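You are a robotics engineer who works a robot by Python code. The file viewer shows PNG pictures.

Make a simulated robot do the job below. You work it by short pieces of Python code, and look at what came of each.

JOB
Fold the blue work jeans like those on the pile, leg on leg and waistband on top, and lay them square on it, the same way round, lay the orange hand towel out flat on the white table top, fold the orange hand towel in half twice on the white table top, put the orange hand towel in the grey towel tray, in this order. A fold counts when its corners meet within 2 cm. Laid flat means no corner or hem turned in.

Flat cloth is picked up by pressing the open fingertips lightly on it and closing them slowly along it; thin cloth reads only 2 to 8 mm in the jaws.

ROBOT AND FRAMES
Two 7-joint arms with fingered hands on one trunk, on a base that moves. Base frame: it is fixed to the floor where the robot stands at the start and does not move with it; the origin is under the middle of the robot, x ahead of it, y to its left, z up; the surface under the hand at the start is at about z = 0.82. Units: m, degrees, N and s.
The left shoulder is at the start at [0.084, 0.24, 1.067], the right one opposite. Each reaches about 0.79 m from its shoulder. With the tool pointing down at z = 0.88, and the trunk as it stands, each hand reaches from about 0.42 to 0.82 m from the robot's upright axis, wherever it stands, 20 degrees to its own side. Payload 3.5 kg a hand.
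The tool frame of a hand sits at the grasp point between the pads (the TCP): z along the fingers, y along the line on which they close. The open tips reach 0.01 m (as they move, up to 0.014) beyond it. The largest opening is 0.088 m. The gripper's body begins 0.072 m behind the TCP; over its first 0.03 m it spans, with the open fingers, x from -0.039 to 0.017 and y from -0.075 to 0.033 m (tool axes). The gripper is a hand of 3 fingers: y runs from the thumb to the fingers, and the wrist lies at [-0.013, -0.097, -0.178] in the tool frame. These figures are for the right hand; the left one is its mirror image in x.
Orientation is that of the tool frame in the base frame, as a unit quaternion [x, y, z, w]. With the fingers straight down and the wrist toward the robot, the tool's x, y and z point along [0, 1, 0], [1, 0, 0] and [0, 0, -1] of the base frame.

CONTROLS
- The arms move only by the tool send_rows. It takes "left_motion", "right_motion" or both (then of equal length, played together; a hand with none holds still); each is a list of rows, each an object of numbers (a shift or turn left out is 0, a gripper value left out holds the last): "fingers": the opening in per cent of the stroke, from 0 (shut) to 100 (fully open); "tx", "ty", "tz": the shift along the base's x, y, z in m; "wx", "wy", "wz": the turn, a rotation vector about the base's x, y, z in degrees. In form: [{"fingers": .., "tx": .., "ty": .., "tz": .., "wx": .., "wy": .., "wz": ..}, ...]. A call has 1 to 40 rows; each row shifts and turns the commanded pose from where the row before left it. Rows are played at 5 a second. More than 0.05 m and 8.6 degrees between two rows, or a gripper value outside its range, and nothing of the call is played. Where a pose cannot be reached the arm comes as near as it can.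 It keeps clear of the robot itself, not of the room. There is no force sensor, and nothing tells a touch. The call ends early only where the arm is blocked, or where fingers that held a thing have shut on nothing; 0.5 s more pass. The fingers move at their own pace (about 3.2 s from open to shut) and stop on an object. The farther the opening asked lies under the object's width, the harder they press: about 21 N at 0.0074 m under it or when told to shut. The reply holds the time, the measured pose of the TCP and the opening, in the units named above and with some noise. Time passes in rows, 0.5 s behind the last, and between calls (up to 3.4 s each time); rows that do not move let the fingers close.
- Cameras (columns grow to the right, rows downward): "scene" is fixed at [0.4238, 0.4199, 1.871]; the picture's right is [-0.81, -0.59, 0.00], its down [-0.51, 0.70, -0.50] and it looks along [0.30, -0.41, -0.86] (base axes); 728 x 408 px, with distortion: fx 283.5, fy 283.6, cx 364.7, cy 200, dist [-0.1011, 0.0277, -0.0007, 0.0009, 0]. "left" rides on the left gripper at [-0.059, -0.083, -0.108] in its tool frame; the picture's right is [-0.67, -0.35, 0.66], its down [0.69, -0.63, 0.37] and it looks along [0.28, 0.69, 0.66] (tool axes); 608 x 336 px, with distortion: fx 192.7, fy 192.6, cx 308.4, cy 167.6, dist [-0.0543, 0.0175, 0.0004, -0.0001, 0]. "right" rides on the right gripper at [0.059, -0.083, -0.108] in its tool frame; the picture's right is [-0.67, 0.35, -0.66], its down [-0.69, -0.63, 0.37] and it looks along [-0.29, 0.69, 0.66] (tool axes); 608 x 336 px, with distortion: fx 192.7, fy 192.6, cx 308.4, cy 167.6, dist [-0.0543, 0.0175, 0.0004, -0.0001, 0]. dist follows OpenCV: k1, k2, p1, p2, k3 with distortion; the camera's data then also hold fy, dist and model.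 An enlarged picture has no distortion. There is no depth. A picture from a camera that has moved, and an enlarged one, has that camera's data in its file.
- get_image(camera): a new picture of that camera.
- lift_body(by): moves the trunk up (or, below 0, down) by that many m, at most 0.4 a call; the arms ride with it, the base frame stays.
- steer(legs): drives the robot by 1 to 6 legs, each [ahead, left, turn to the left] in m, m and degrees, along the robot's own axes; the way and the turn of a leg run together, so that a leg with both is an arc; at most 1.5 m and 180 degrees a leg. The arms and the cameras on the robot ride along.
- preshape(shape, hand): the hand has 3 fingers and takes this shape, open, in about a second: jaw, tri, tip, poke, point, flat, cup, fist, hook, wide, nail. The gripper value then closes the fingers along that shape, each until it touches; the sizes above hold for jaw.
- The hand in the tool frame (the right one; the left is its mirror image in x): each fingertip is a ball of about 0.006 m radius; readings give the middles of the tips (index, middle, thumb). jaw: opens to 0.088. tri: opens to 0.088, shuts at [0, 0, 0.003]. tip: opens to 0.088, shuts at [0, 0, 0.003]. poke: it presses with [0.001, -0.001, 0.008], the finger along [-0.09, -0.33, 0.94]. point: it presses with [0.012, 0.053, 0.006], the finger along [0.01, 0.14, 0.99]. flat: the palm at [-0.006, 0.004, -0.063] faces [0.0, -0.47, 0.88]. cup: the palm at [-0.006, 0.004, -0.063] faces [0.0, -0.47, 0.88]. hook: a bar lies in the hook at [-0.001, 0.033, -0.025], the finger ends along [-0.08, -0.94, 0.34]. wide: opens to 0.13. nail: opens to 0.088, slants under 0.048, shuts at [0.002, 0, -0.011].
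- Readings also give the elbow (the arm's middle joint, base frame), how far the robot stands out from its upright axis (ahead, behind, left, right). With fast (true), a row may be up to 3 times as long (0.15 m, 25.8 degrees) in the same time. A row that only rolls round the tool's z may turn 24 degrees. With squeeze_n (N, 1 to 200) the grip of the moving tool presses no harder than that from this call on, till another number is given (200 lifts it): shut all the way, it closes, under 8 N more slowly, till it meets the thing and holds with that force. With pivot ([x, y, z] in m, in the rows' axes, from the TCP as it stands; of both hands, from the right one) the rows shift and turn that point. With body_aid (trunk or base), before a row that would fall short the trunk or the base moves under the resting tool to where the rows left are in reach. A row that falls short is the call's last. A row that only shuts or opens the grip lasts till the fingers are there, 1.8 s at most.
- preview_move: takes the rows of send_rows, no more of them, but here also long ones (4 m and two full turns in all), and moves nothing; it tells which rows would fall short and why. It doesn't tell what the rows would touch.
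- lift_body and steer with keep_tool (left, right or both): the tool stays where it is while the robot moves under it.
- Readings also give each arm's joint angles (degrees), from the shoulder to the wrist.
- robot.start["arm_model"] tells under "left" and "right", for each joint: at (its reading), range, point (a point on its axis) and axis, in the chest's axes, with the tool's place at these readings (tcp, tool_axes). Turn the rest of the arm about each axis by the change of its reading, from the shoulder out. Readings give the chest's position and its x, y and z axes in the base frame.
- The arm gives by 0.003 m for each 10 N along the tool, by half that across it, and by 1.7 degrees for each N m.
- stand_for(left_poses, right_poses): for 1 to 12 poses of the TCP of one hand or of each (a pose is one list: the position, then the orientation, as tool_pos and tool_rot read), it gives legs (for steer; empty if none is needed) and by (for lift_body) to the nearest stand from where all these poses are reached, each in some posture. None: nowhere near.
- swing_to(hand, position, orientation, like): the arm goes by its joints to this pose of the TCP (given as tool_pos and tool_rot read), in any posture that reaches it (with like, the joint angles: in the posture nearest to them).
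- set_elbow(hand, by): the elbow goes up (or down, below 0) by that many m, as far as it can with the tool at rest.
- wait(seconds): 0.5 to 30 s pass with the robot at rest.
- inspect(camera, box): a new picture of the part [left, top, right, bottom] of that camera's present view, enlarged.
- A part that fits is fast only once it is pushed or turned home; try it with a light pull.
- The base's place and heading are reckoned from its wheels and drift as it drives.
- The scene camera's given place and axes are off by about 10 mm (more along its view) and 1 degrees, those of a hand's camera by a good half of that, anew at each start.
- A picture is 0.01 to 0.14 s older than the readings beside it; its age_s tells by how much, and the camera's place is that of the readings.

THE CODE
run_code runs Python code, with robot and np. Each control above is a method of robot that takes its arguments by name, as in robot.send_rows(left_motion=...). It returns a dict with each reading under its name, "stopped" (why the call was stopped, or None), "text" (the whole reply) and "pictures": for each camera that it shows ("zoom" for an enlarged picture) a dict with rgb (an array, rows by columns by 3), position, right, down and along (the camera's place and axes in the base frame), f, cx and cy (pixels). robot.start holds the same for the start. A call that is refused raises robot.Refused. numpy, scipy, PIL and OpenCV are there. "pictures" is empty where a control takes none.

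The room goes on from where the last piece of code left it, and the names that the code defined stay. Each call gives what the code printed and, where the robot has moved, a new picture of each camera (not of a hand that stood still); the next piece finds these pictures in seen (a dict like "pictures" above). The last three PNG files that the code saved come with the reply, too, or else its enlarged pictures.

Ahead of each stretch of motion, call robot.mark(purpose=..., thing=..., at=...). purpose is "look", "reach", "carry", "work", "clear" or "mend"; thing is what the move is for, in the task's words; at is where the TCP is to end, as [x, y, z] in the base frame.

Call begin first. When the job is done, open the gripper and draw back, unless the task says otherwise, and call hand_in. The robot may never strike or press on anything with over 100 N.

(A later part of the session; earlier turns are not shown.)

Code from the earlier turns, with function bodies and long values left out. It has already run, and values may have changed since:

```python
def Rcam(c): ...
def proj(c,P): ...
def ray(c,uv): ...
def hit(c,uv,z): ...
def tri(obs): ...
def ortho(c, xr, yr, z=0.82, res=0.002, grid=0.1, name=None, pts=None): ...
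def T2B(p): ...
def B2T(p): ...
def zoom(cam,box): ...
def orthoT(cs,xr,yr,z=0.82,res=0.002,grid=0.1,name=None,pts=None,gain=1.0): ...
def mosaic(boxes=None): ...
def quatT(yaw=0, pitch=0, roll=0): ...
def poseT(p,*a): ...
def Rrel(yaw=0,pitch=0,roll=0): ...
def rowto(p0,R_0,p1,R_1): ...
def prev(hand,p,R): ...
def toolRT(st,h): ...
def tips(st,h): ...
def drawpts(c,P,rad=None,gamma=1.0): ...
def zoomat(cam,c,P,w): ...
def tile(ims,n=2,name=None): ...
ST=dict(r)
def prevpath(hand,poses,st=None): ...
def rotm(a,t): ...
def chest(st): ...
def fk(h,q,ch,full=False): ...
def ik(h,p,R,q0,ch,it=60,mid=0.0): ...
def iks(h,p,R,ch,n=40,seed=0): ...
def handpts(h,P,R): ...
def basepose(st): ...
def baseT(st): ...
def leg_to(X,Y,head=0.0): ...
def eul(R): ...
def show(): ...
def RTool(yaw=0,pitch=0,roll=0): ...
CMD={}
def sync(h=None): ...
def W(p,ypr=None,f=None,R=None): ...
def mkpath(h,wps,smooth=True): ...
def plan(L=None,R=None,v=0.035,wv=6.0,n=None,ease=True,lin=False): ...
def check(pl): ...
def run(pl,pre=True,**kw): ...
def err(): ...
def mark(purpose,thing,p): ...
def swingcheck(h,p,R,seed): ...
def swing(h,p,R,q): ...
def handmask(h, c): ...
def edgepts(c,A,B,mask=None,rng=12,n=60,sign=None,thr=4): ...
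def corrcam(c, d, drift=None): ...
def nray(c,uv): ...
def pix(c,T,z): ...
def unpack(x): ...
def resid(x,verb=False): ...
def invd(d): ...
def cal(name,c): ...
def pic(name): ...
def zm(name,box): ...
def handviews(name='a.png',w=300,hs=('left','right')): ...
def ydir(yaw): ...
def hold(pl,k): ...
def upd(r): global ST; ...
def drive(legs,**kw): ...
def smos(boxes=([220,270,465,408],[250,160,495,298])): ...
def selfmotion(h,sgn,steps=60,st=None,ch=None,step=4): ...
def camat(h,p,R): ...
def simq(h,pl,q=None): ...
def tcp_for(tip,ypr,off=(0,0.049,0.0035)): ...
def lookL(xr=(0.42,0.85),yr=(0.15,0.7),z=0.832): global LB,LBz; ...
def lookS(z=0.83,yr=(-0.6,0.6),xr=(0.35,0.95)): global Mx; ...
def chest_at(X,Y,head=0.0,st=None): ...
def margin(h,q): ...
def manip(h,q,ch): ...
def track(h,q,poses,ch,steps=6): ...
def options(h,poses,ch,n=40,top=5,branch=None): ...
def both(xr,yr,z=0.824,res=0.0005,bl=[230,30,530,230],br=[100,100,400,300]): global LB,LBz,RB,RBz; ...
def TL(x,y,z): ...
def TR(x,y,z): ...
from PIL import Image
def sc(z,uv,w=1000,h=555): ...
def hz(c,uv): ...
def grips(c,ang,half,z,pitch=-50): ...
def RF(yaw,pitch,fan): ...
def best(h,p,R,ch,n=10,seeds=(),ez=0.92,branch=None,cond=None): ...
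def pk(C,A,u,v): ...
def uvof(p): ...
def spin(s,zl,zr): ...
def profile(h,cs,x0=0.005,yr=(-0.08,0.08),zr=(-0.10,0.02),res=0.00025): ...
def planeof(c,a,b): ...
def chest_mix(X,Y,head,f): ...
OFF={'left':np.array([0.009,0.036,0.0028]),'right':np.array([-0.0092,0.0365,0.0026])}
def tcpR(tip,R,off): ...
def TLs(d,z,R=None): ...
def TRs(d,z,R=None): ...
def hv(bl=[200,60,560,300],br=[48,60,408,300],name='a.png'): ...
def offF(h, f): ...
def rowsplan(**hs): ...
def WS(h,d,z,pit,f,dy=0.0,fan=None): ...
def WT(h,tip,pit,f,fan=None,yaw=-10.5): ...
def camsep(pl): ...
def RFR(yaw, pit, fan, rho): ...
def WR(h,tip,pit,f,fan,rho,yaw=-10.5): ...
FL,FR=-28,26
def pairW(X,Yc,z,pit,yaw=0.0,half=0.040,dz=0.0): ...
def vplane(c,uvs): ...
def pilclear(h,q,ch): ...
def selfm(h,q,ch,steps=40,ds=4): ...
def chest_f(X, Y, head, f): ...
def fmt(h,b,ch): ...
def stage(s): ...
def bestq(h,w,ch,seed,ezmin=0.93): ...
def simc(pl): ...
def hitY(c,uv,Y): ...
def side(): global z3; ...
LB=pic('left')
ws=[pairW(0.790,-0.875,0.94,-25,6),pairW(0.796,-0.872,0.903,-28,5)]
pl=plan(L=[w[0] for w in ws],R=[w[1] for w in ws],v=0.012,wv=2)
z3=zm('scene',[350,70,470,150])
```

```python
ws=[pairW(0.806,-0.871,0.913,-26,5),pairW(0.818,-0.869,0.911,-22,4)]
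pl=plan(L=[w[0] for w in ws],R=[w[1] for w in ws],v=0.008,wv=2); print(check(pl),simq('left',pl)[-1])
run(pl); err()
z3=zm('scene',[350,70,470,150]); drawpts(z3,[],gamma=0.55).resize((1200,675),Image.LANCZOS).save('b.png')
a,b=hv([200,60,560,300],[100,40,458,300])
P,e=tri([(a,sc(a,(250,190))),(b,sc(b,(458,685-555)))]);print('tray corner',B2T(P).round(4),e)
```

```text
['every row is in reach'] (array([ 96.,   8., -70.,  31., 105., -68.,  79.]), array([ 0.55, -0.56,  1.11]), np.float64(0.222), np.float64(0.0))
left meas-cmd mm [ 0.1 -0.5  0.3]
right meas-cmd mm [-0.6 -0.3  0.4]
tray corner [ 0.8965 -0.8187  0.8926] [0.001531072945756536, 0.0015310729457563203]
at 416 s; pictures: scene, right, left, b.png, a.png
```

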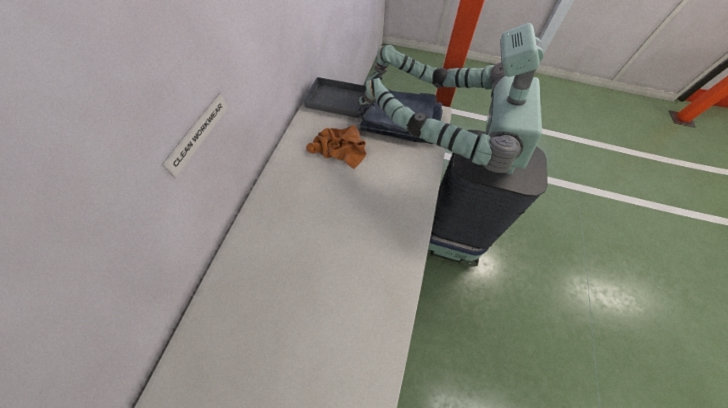

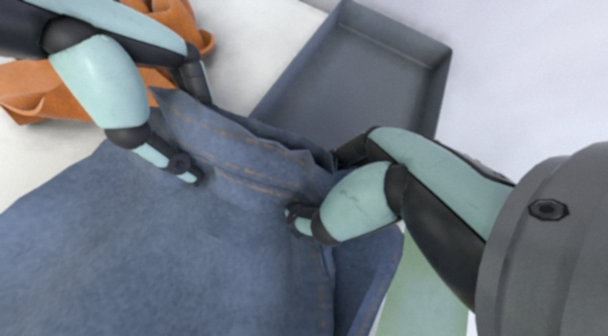

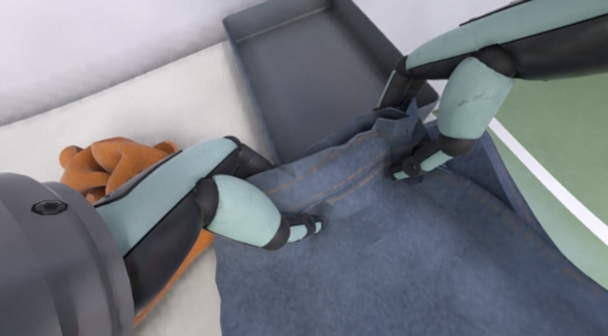

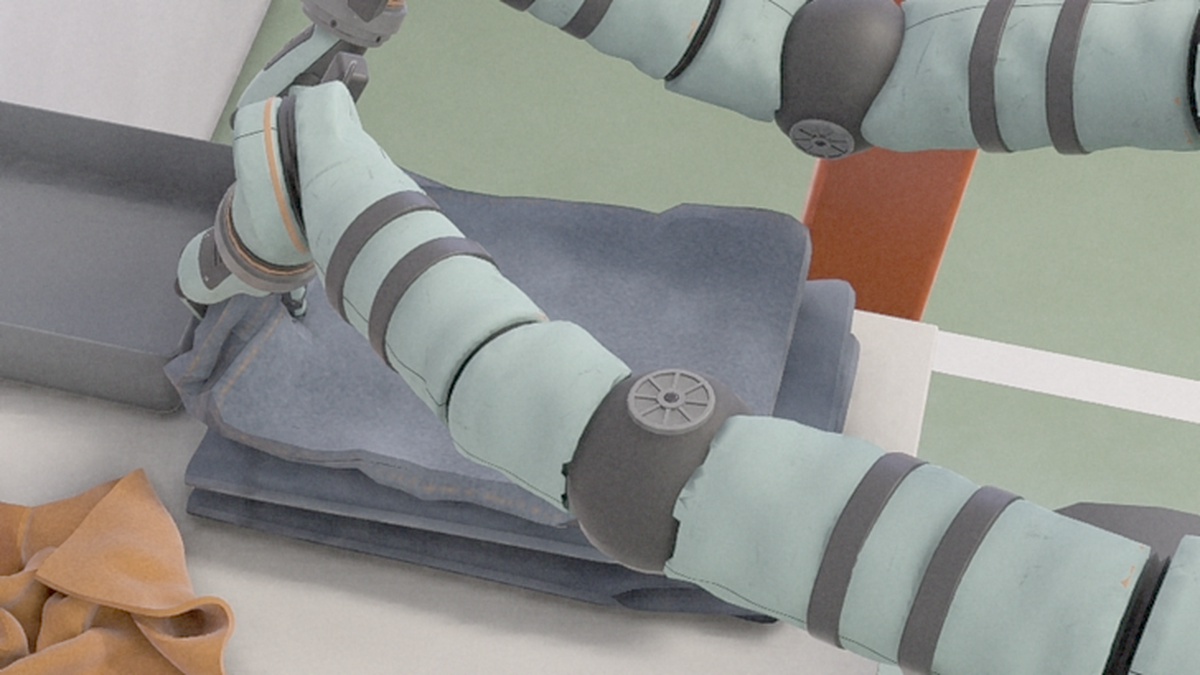

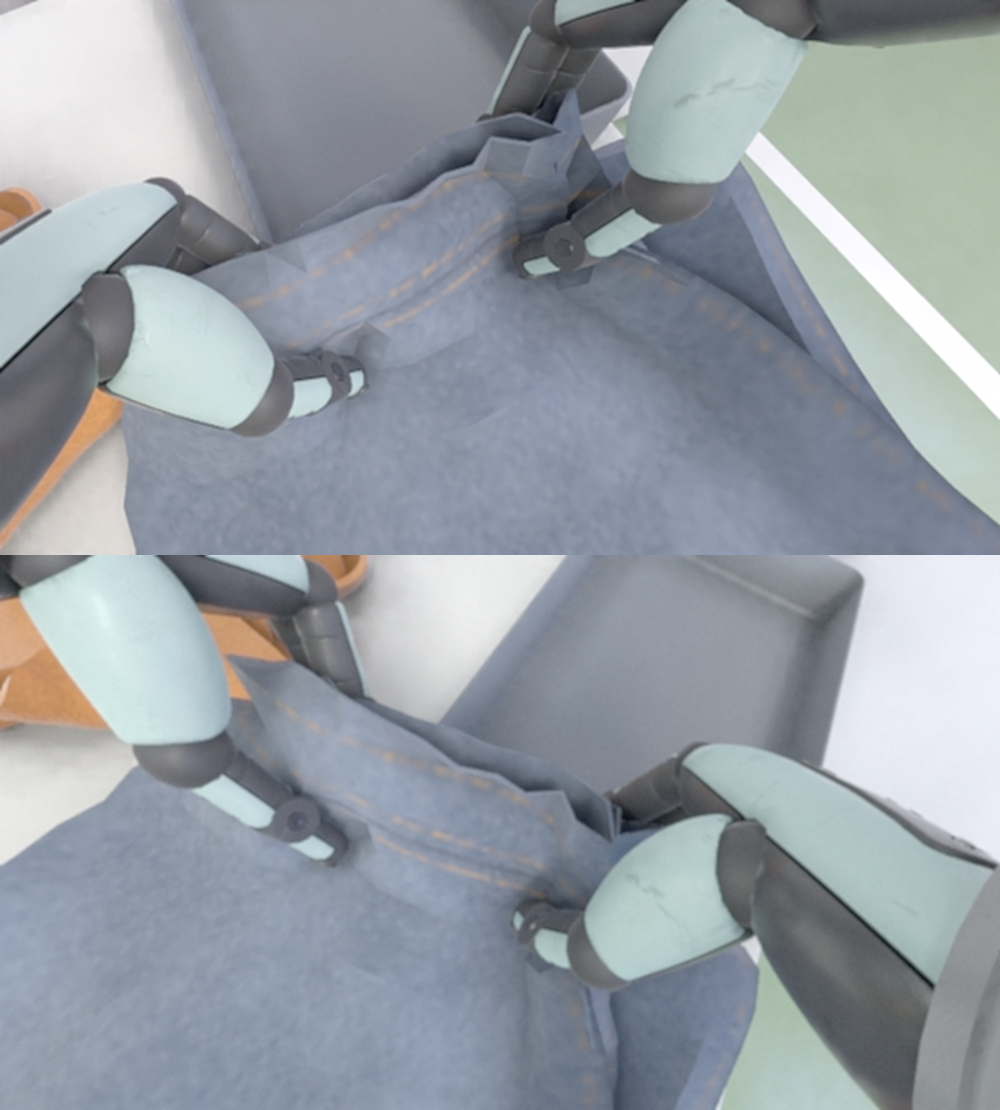

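```python
show()
```

```text
t 416.4 base (array([ 0.1716, -0.7052]), np.float64(-0.8)) chest z 1.1294
left [ 0.8153 -0.8296  0.9113] ypr [ 15.2 -24.6 -25.9] gap 0.0023 q [96, 9, -70, 34, 104, -68, 81] elb [ 0.55 -0.56  1.11] 
    tips [[-0.003, 0.0062, 0.0044], [0.0093, 0.0057, 0.0037], [-0.0001, -0.0137, 0.0028]]
right [ 0.8202 -0.9092  0.9114] ypr [ -9.5 -24.5  23.9] gap 0.0312 q [65, 27, -4, 58, 84, -113, 61] elb [ 0.51 -1.02  1.01] 
    tips [[0.0054, 0.0335, 0.0059], [-0.0097, 0.0109, 0.0051], [0.0027, -0.0072, -0.0001]]
at 416 s; pictures: none, as the robot has not moved
```

```python
a,b=hv([120,20,600,290],[8,20,488,290]); side()
cs=[pic('scene'),zm('scene',[350,50,470,150])]
orthoT(cs,(0.35,1.22),(-1.15,-0.4),z=0.885,res=0.001,grid=0.05,name='c.png',gain=1.6)
```

```text
at 416 s; pictures: a.png, b.png, c.png
```

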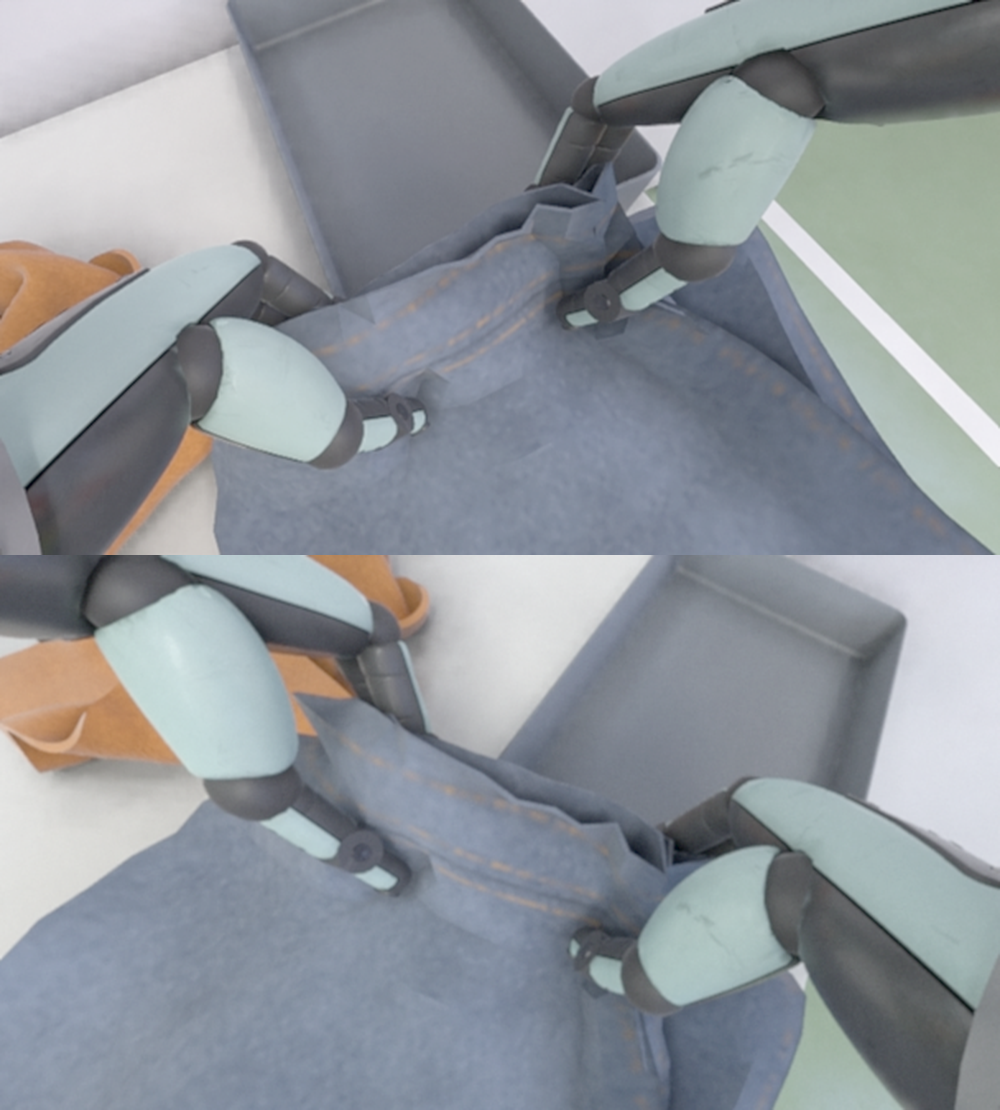

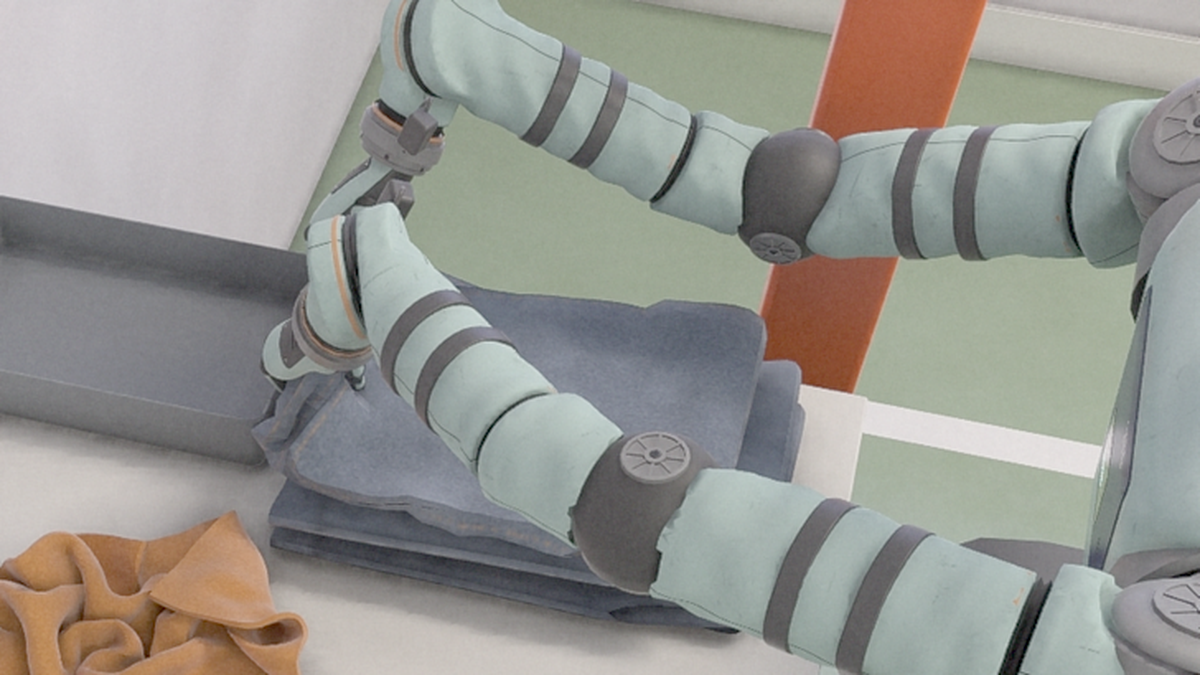

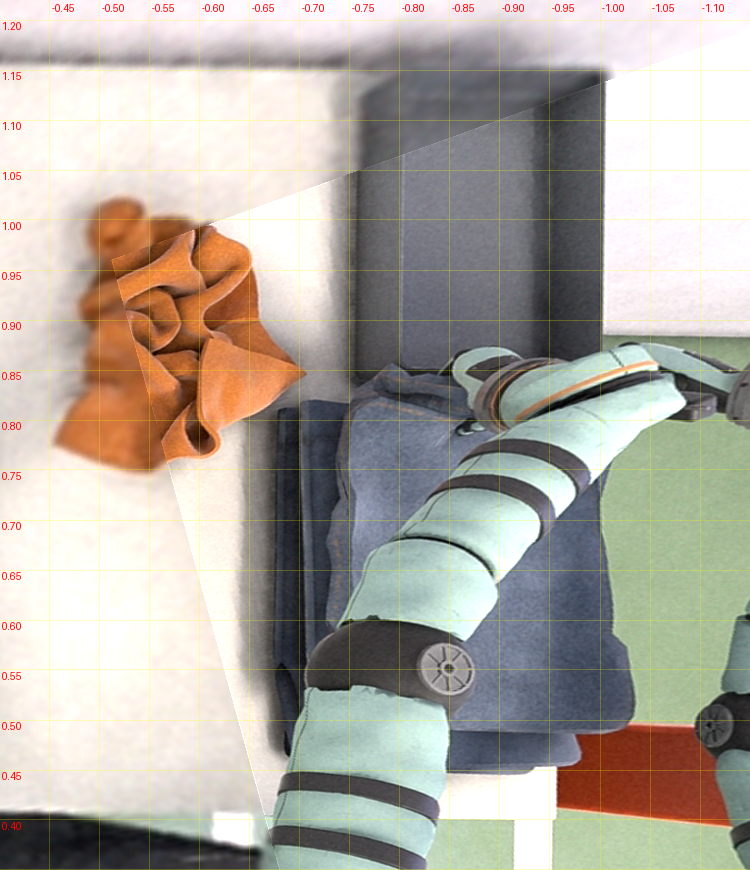

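```python
for h in ('left','right'): print(h, B2T(tips(ST,h)).round(4) if False else tips(ST,h).round(4), OFF[h])
def relW(h,s,T0):
    fan={'left':FL,'right':FR}[h]; yaw={'left':4,'right':1}[h]
    f=74*min(1,s*1.0); pit=-22+19*s
    tip=T0+np.array([0.066*s,0.004*s,0.004*s])
    return WT(h,tip,pit,f,fan,yaw)
T0={}
for h in ('left','right'):
    p,R=CMD[h]; T0[h]=B2T(p+R@offF(h,0)); print(h,T0[h].round(4))
ss=np.linspace(0,1,14)[1:]
pl=rowsplan(left=[relW('left',s,T0['left']) for s in ss],right=[relW('right',s,T0['right']) for s in ss])
print(check(pl)); print(camsep(pl)); print(simc(pl))
for h in pl:
    for k in (0,4,8,12):
        p,R,f=pl[h]['p'][k],pl[h]['R'][k],pl[h]['f'][k]
        print(h,k,B2T(p).round(3),'thumb',B2T(p+R@np.array([0,-0.007-0.043*f/100,0.002])).round(3),'mid',B2T(p+R@offF(h,f)).round(3))
```

```text
left [[ 1.0579 -0.4994  0.9067]
 [ 1.0512 -0.4902  0.9021]
 [ 1.0398 -0.5039  0.9142]] [0.009  0.036  0.0028]
right [[ 1.1089 -0.5524  0.896 ]
 [ 1.0923 -0.5737  0.8991]
 [ 1.0771 -0.5701  0.9153]] [-0.0092  0.0365  0.0026]
left [ 0.818  -0.8223  0.9025]
right [ 0.8243 -0.916   0.9028]
['every row is in reach']
[0.071, 0.071, 0.07, 0.07, 0.07, 0.069, 0.069, 0.069, 0.068, 0.068, 0.068, 0.067, 0.067]
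[(np.float64(0.139), 49, np.float64(0.0)), (np.float64(0.139), 49, np.float64(0.0001)), (np.float64(0.138), 49, np.float64(0.0001)), (np.float64(0.138), 49, np.float64(0.0001)), (np.float64(0.136), 49, np.float64(0.0001)), (np.float64(0.136), 49, np.float64(0.0001)), (np.float64(0.135), 49, np.float64(0.0001)), (np.float64(0.135), 49, np.float64(0.0001)), (np.float64(0.133), 49, np.float64(0.0001)), (np.float64(0.133), 49, np.float64(0.0001)), (np.float64(0.132), 49, np.float64(0.0001)), (np.float64(0.131), 49, np.float64(0.0001)), (np.float64(0.13), 49, np.float64(0.0001))]
left 0 [ 0.818 -0.829  0.912] thumb [ 0.808 -0.831  0.914] mid [ 0.823 -0.822  0.903]
left 4 [ 0.828 -0.828  0.915] thumb [ 0.809 -0.831  0.918] mid [ 0.843 -0.821  0.904]
left 8 [ 0.837 -0.828  0.916] thumb [ 0.808 -0.831  0.919] mid [ 0.864 -0.819  0.905]
left 12 [ 0.847 -0.828  0.915] thumb [ 0.808 -0.831  0.915] mid [ 0.884 -0.818  0.906]
right 0 [ 0.823 -0.909  0.912] thumb [ 0.814 -0.908  0.914] mid [ 0.829 -0.916  0.903]
right 4 [ 0.833 -0.908  0.915] thumb [ 0.814 -0.907  0.918] mid [ 0.85  -0.914  0.904]
right 8 [ 0.843 -0.907  0.916] thumb [ 0.814 -0.906  0.919] mid [ 0.87  -0.913  0.906]
right 12 [ 0.852 -0.906  0.915] thumb [ 0.813 -0.905  0.915] mid [ 0.89  -0.912  0.907]
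at 416 s; pictures: scene
```

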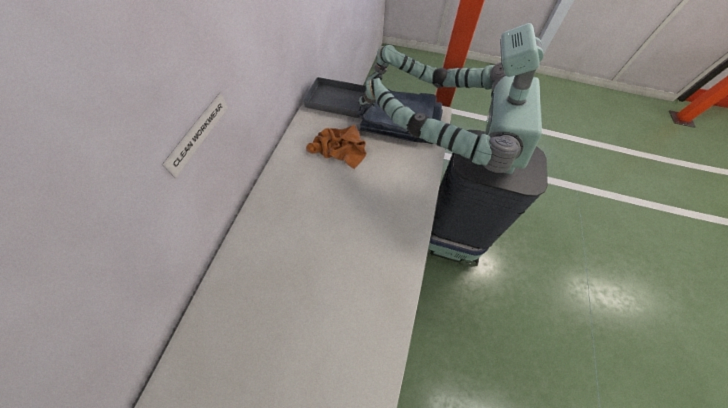

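```python
zb=zm('scene',[410,75,470,135])
mark('carry','blue work jeans',[0.795,-0.869,0.899])
w1=pairW(0.812,-0.869,0.902,-24,4); w2=pairW(0.794,-0.868,0.899,-27,4)
pl=plan(L=[w1[0],w2[0]],R=[w1[1],w2[1]],n=8)
print(check(pl),camsep(pl)[-1],simc(pl)[-1])
r=run(pl); show(); err()
za=zm('scene',[410,75,470,135])
tile([drawpts(z,[],gamma=0.55).resize((900,506),Image.LANCZOS) for z in (zb,za)],1,'c.png')
a,b=hv([120,20,600,290],[8,20,488,290]); side()
```

```text
['every row is in reach'] 0.072 (np.float64(0.136), 45, np.float64(0.0))
t 418.3 base (array([ 0.1717, -0.7053]), np.float64(-0.8)) chest z 1.1294
left [ 0.7946 -0.8267  0.9026] ypr [ 17.6 -29.8 -24.8] gap 0.0027 q [94, 11, -70, 40, 106, -72, 86] elb [ 0.55 -0.54  1.1 ] 
    tips [[-0.003, 0.0062, 0.0044], [0.0081, 0.0062, 0.0035], [-0.001, -0.0122, 0.0039]]
right [ 0.7981 -0.9074  0.9008] ypr [-11.3 -29.4  23.1] gap 0.0315 q [63, 27, -5, 62, 88, -120, 67] elb [ 0.51 -1.03  1.  ] 
    tips [[0.0054, 0.0335, 0.0059], [-0.0103, 0.0124, 0.0051], [0.0033, -0.0072, 0.0005]]
left meas-cmd mm [3.4 1.4 3.6]
right meas-cmd mm [1.3 0.5 1.8]
at 422 s; pictures: scene, right, left, c.png, a.png, b.png
```

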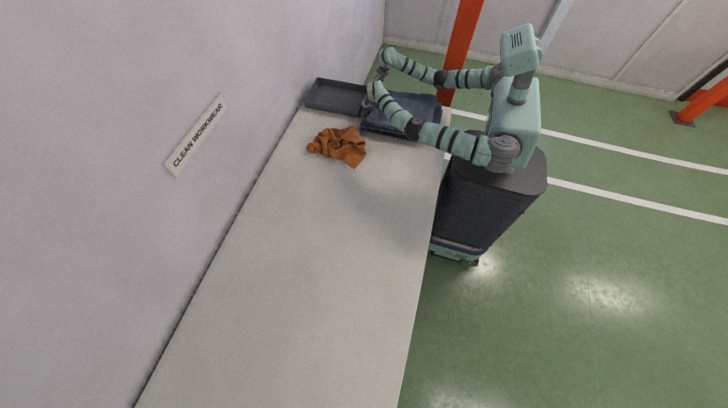

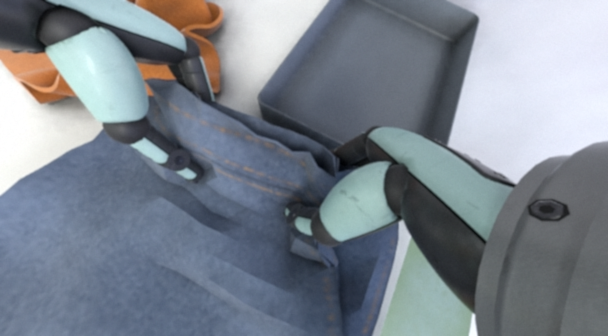

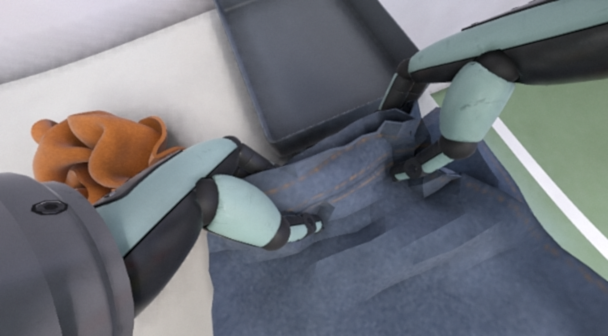

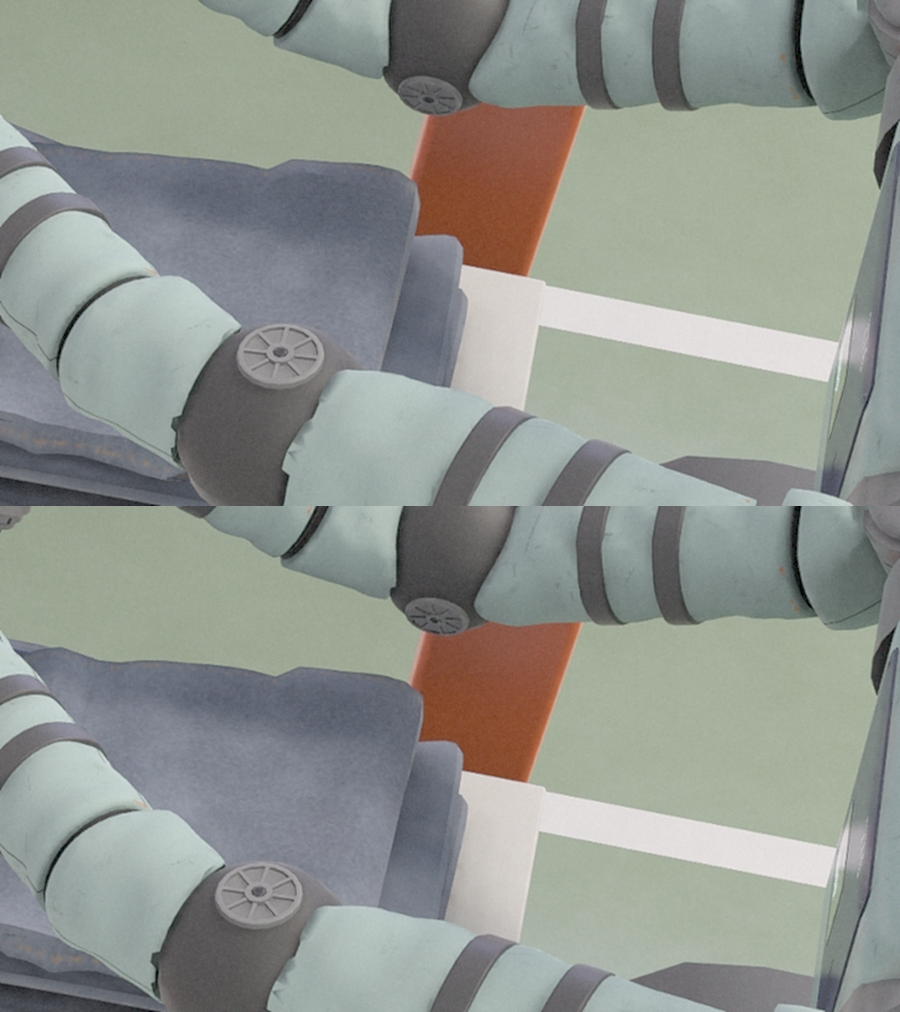

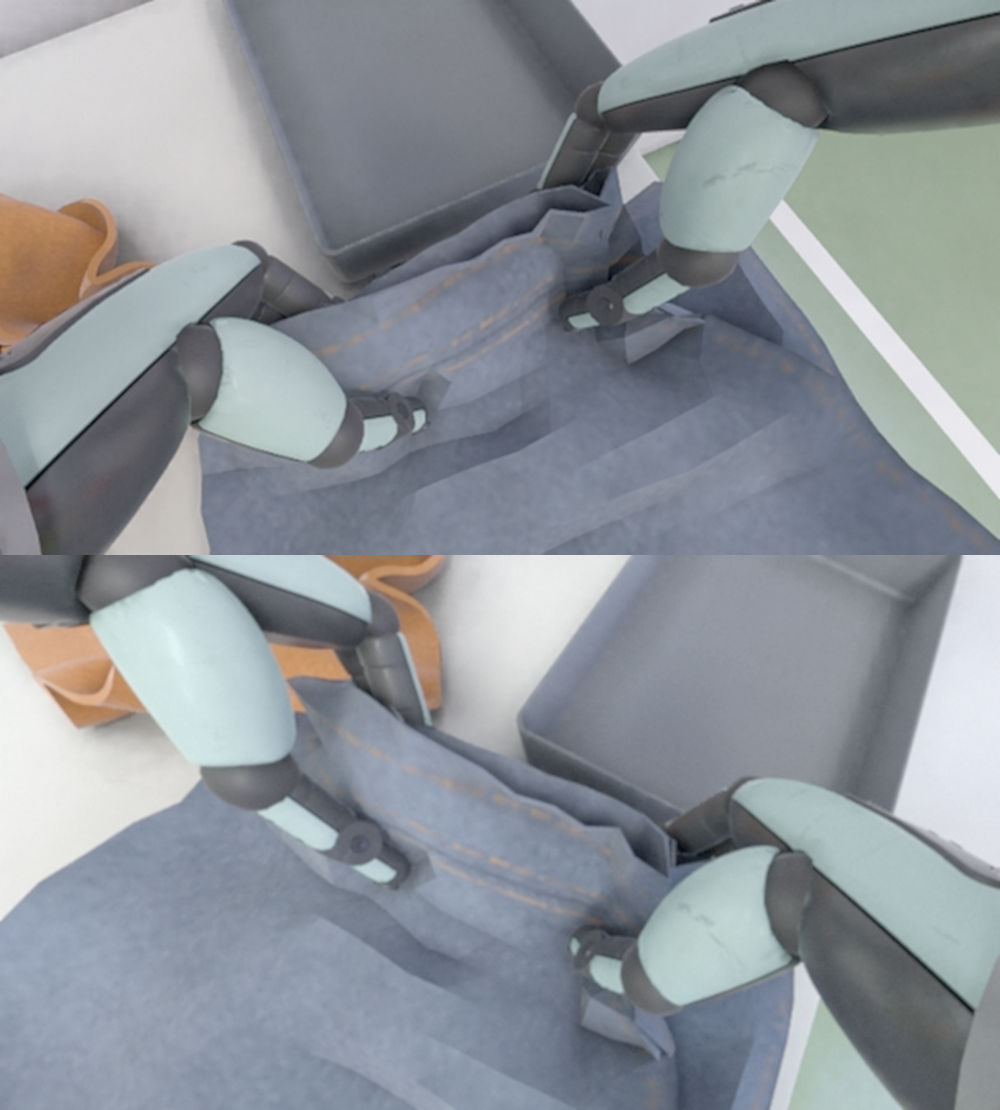

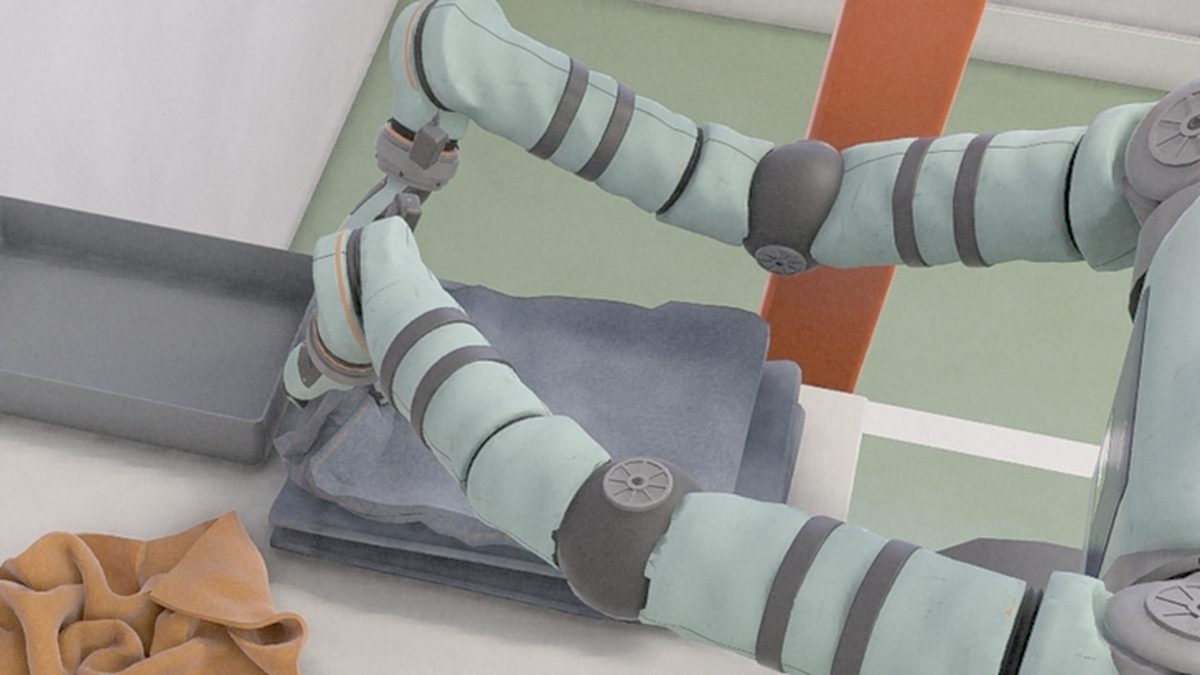

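```python
def relW(h,s,T0):
    fan={'left':FL,'right':FR}[h]; yaw={'left':4,'right':1}[h]
    f=76*s; pit=-27+22*s
    tip=T0+np.array([0.076*s,0.004*s,0.016*min(1,s*1.4)])
    return WT(h,tip,pit,f,fan,yaw)
for h in ('left','right'):
    p,R=CMD[h]; T0[h]=B2T(p+R@offF(h,0)); print(h,T0[h].round(4))
ss=np.linspace(0,1,14)[1:]
pl=rowsplan(left=[relW('left',s,T0['left']) for s in ss],right=[relW('right',s,T0['right']) for s in ss])
print(check(pl)); print(min(camsep(pl)))
for h in pl:
    for k in (0,4,8,12):
        p,R,f=pl[h]['p'][k],pl[h]['R'][k],pl[h]['f'][k]
        print(h,k,B2T(p).round(3),'thumb',B2T(p+R@np.array([0,-0.007-0.043*f/100,0.002])).round(3),'mid',B2T(p+R@offF(h,f)).round(3))
mark('clear','blue work jeans',B2T(pl['right']['p'][-1]))
r=run(pl); show(); err()
a,b=hv([120,20,600,290],[8,20,488,290]); side()
```

```text
left [ 0.7932 -0.8213  0.8902]
right [ 0.7995 -0.915   0.8905]
['every row is in reach']
0.067
left 0 [ 0.795 -0.828  0.902] thumb [ 0.785 -0.83   0.904] mid [ 0.799 -0.821  0.892]
left 4 [ 0.807 -0.827  0.911] thumb [ 0.788 -0.83   0.916] mid [ 0.822 -0.82   0.899]
left 8 [ 0.819 -0.827  0.918] thumb [ 0.79  -0.83   0.923] mid [ 0.846 -0.819  0.906]
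left 12 [ 0.831 -0.827  0.916] thumb [ 0.792 -0.83   0.918] mid [ 0.869 -0.817  0.906]
right 0 [ 0.8   -0.908  0.902] thumb [ 0.791 -0.907  0.904] mid [ 0.805 -0.915  0.892]
right 4 [ 0.813 -0.907  0.911] thumb [ 0.794 -0.906  0.916] mid [ 0.829 -0.913  0.899]
right 8 [ 0.825 -0.906  0.918] thumb [ 0.796 -0.905  0.922] mid [ 0.852 -0.912  0.906]
right 12 [ 0.837 -0.905  0.916] thumb [ 0.797 -0.904  0.918] mid [ 0.876 -0.911  0.907]
t 429.9 base (array([ 0.1716, -0.7052]), np.float64(-0.8)) chest z 1.1293
left [ 0.8308 -0.8267  0.9158] ypr [  6.5  -5.8 -27.7] gap 0.0686 q [96, 17, -80, 54, 82, -54, 96] elb [ 0.56 -0.52  1.12] 
    tips [[-0.0052, 0.0396, 0.0043], [0.0097, 0.0382, 0.0028], [0.0, -0.0394, 0.0029]]
right [ 0.8374 -0.9045  0.9153] ypr [-1.7 -5.6 26. ] gap 0.0693 q [57, 26, -2, 72, 72, -97, 52] elb [ 0.49 -1.03  0.97] 
    tips [[0.0049, 0.0388, 0.004], [-0.009, 0.0389, 0.0032], [-0.0003, -0.0402, 0.0029]]
left meas-cmd mm [-0.5 -0.1 -0.5]
right meas-cmd mm [ 0.4  0.  -1. ]
at 430 s; pictures: scene, right, left, a.png, b.png
```

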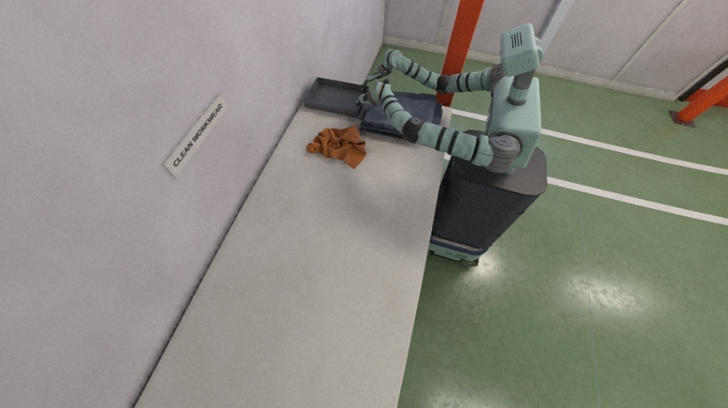

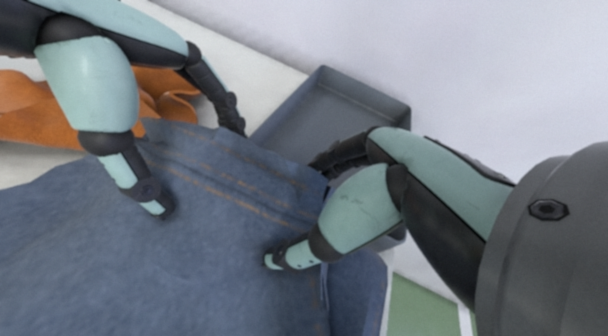

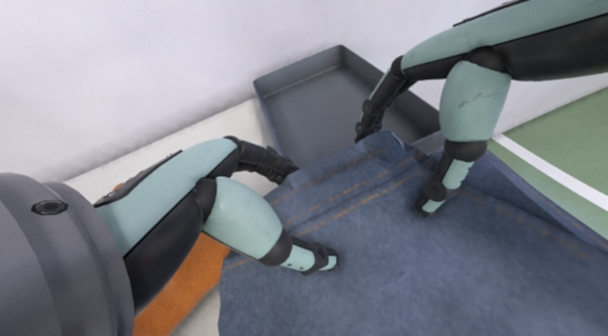

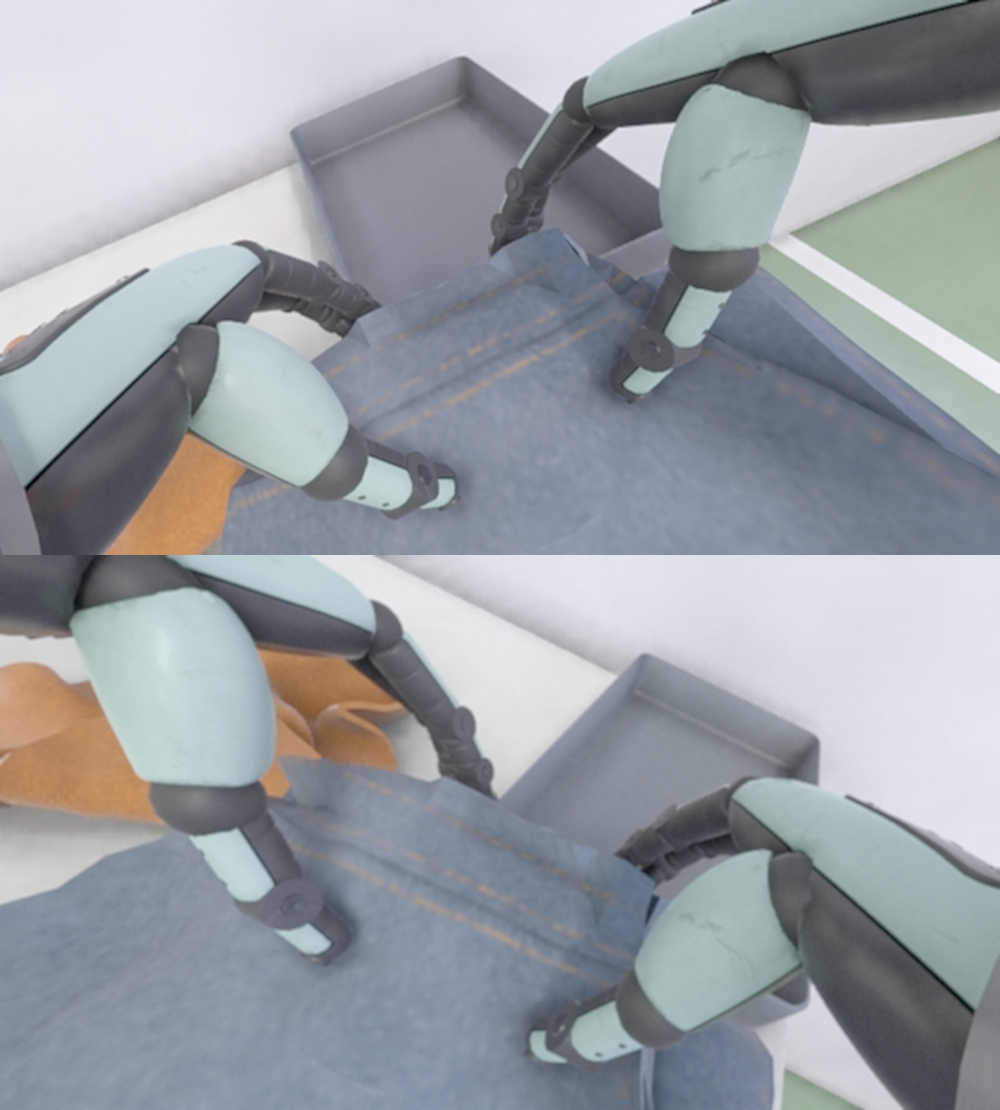

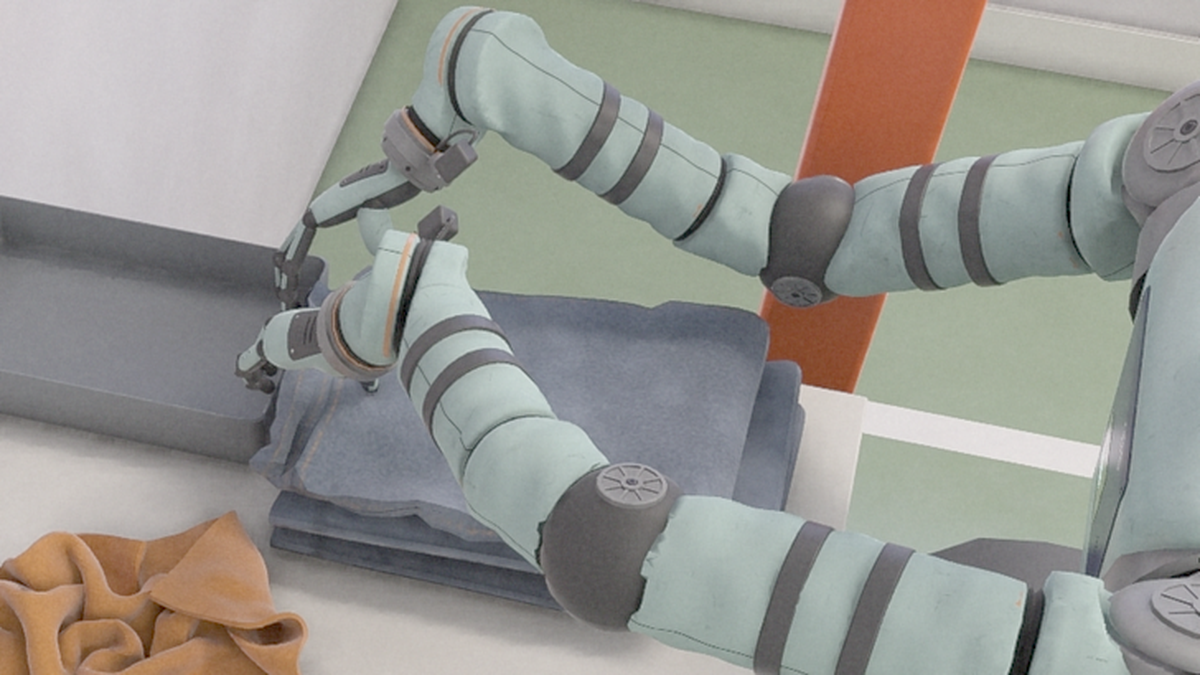

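```python
L=[W([0.840,-0.826,0.935],R=RF(4,-2,-27),f=76),W([0.835,-0.805,0.975],R=RF(4,0,-18),f=65),W([0.79,-0.785,0.995],R=RF(4,0,-8),f=50)]
R_=[W([0.848,-0.905,0.935],R=RF(1,-2,25),f=76),W([0.843,-0.930,0.975],R=RF(2,0,16),f=65),W([0.80,-0.955,0.995],R=RF(4,0,6),f=50)]
pl=plan(L=L,R=R_,v=0.025)
print(len(pl['left']['rows']),check(pl),camsep(pl)); print(simc(pl))
```

```text
7 ['every row is in reach'] [0.066, 0.062, 0.065, 0.073, 0.077, 0.079, 0.08]
[(np.float64(0.133), 48, np.float64(0.0002)), (np.float64(0.13), 49, np.float64(0.0)), (np.float64(0.123), 51, np.float64(0.0)), (np.float64(0.116), 53, np.float64(0.0)), (np.float64(0.105), 54, np.float64(0.0)), (np.float64(0.099), 49, np.float64(0.0)), (np.float64(0.093), 47, np.float64(0.0))]
at 430 s; pictures: scene
```

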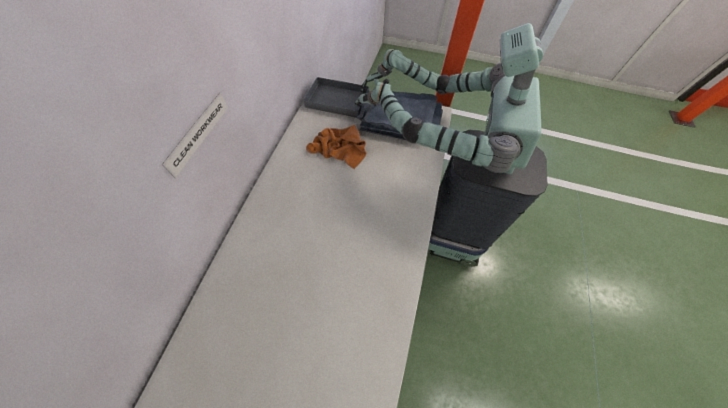

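```python
L=[W([0.840,-0.820,0.935],R=RF(4,-2,-27),f=76),W([0.838,-0.785,0.975],R=RF(4,0,-17),f=65),W([0.815,-0.745,0.995],R=RF(4,0,-6),f=50)]
R_=[W([0.848,-0.904,0.935],R=RF(1,-2,25),f=76),W([0.848,-0.908,0.975],R=RF(2,0,16),f=65),W([0.835,-0.912,0.995],R=RF(4,0,8),f=50)]
pl=plan(L=L,R=R_,v=0.025)
print(len(pl['left']['rows']),check(pl),camsep(pl)); print([s[0] for s in simc(pl)])
mark('clear','blue work jeans',[0.835,-0.912,0.995])
r=run(pl); show()
a,b=hv([100,80,556,336],[52,80,508,336]); side()
```

```text
8 ['every row is in reach'] [0.067, 0.069, 0.066, 0.067, 0.069, 0.072, 0.076, 0.078]
[np.float64(0.133), np.float64(0.13), np.float64(0.133), np.float64(0.132), np.float64(0.129), np.float64(0.131), np.float64(0.126), np.float64(0.127)]
t 433.2 base (array([ 0.1716, -0.7052]), np.float64(-0.8)) chest z 1.129
left [ 0.8149 -0.7458  0.9945] ypr [ 4.1  0.  -6.1] gap 0.0431 q [108, 28, -85, 70, 92, -79, 101] elb [ 0.56 -0.48  1.2 ] 
    tips [[-0.0051, 0.028, 0.0034], [0.0082, 0.0276, 0.0037], [0.0002, -0.0283, 0.0024]]
right [ 0.8356 -0.9118  0.9945] ypr [ 3.8 -0.1  7.9] gap 0.0439 q [65, 29, -8, 80, 70, -112, 56] elb [ 0.51 -1.03  1.01] 
    tips [[0.0048, 0.0286, 0.0036], [-0.0086, 0.0275, 0.004], [-0.0002, -0.0284, 0.0025]]
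at 433 s; pictures: scene, right, left, a.png, b.png
```

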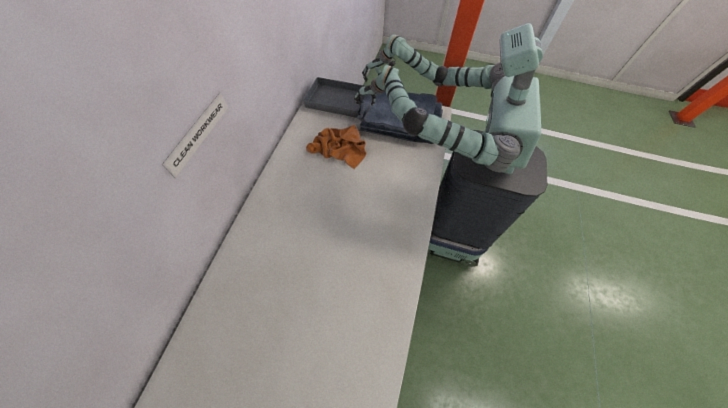

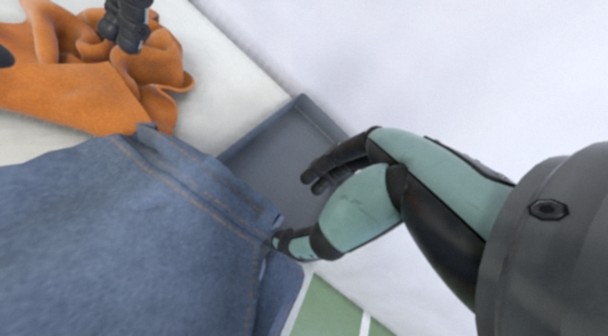

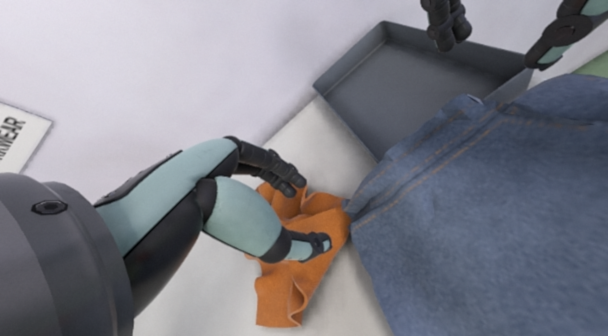

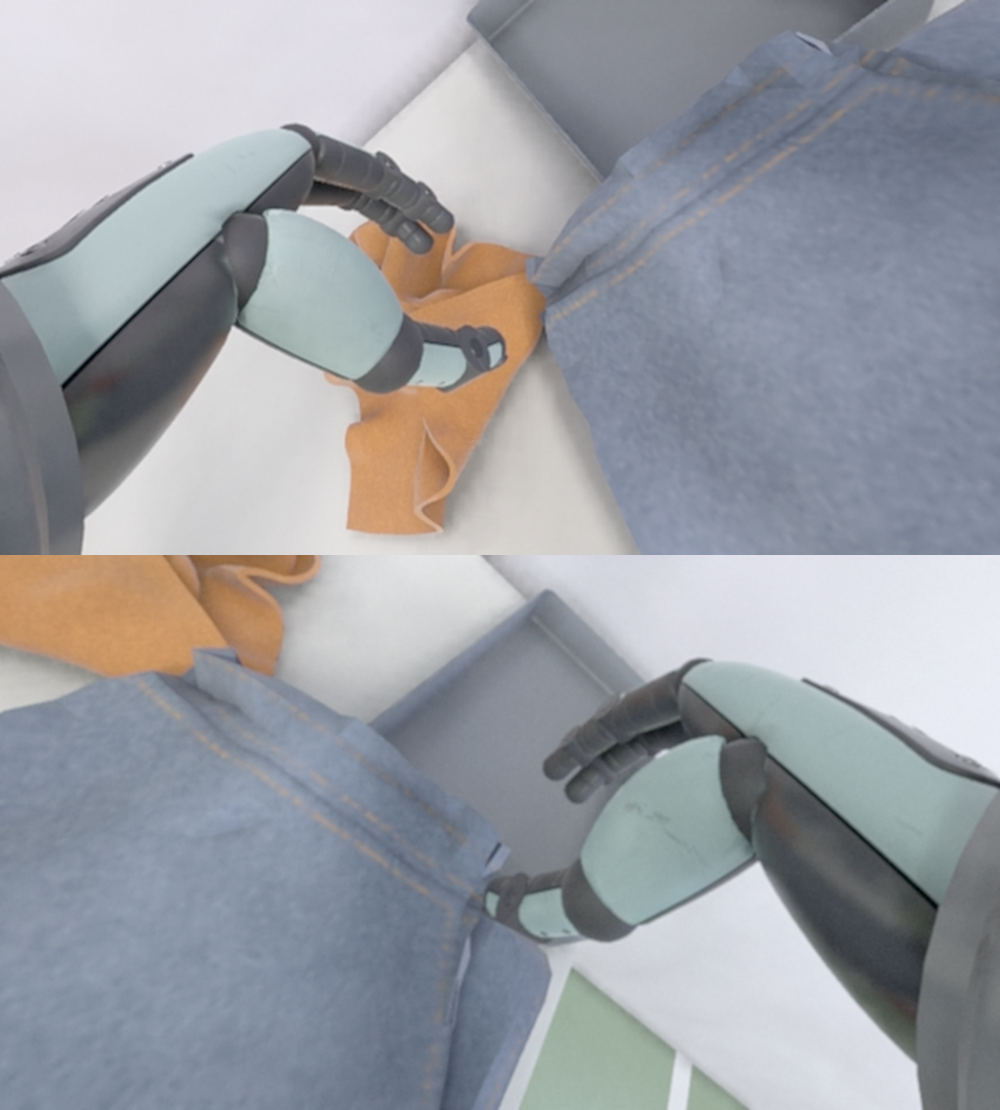

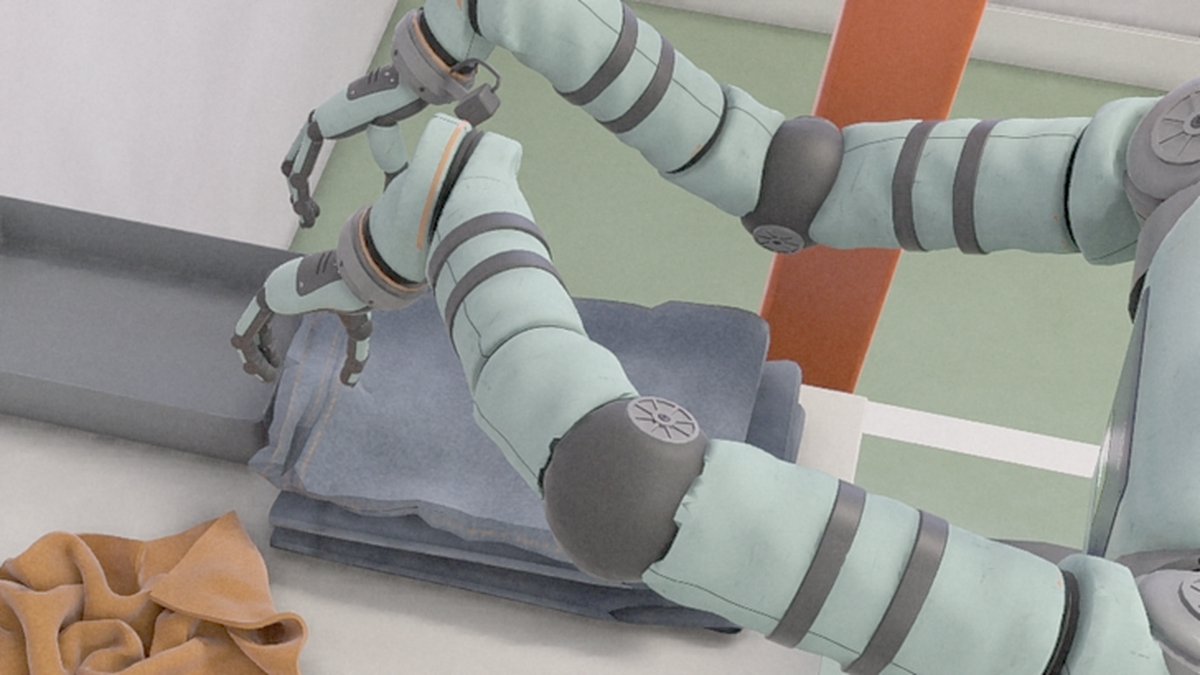

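```python
def T3(pa,pb):
    return tri([a,b],[sc(a,pa),sc(b,(pb[0],pb[1]-555))]) if False else None
zs1=zm('scene',[365,105,395,130]); zs2=zm('scene',[368,80,408,110])
zl=zm('left',[420,60,580,150]); zr=zm('right',[220,190,340,336])
tile([drawpts(z,[],gamma=0.55).resize((800,int(800*z['rgb'].shape[0]/z['rgb'].shape[1])),Image.LANCZOS).crop((0,0,800,450)) for z in (zs1,zs2,zl,zr)],2,'c.png')
```

```text
at 433 s; pictures: c.png
```

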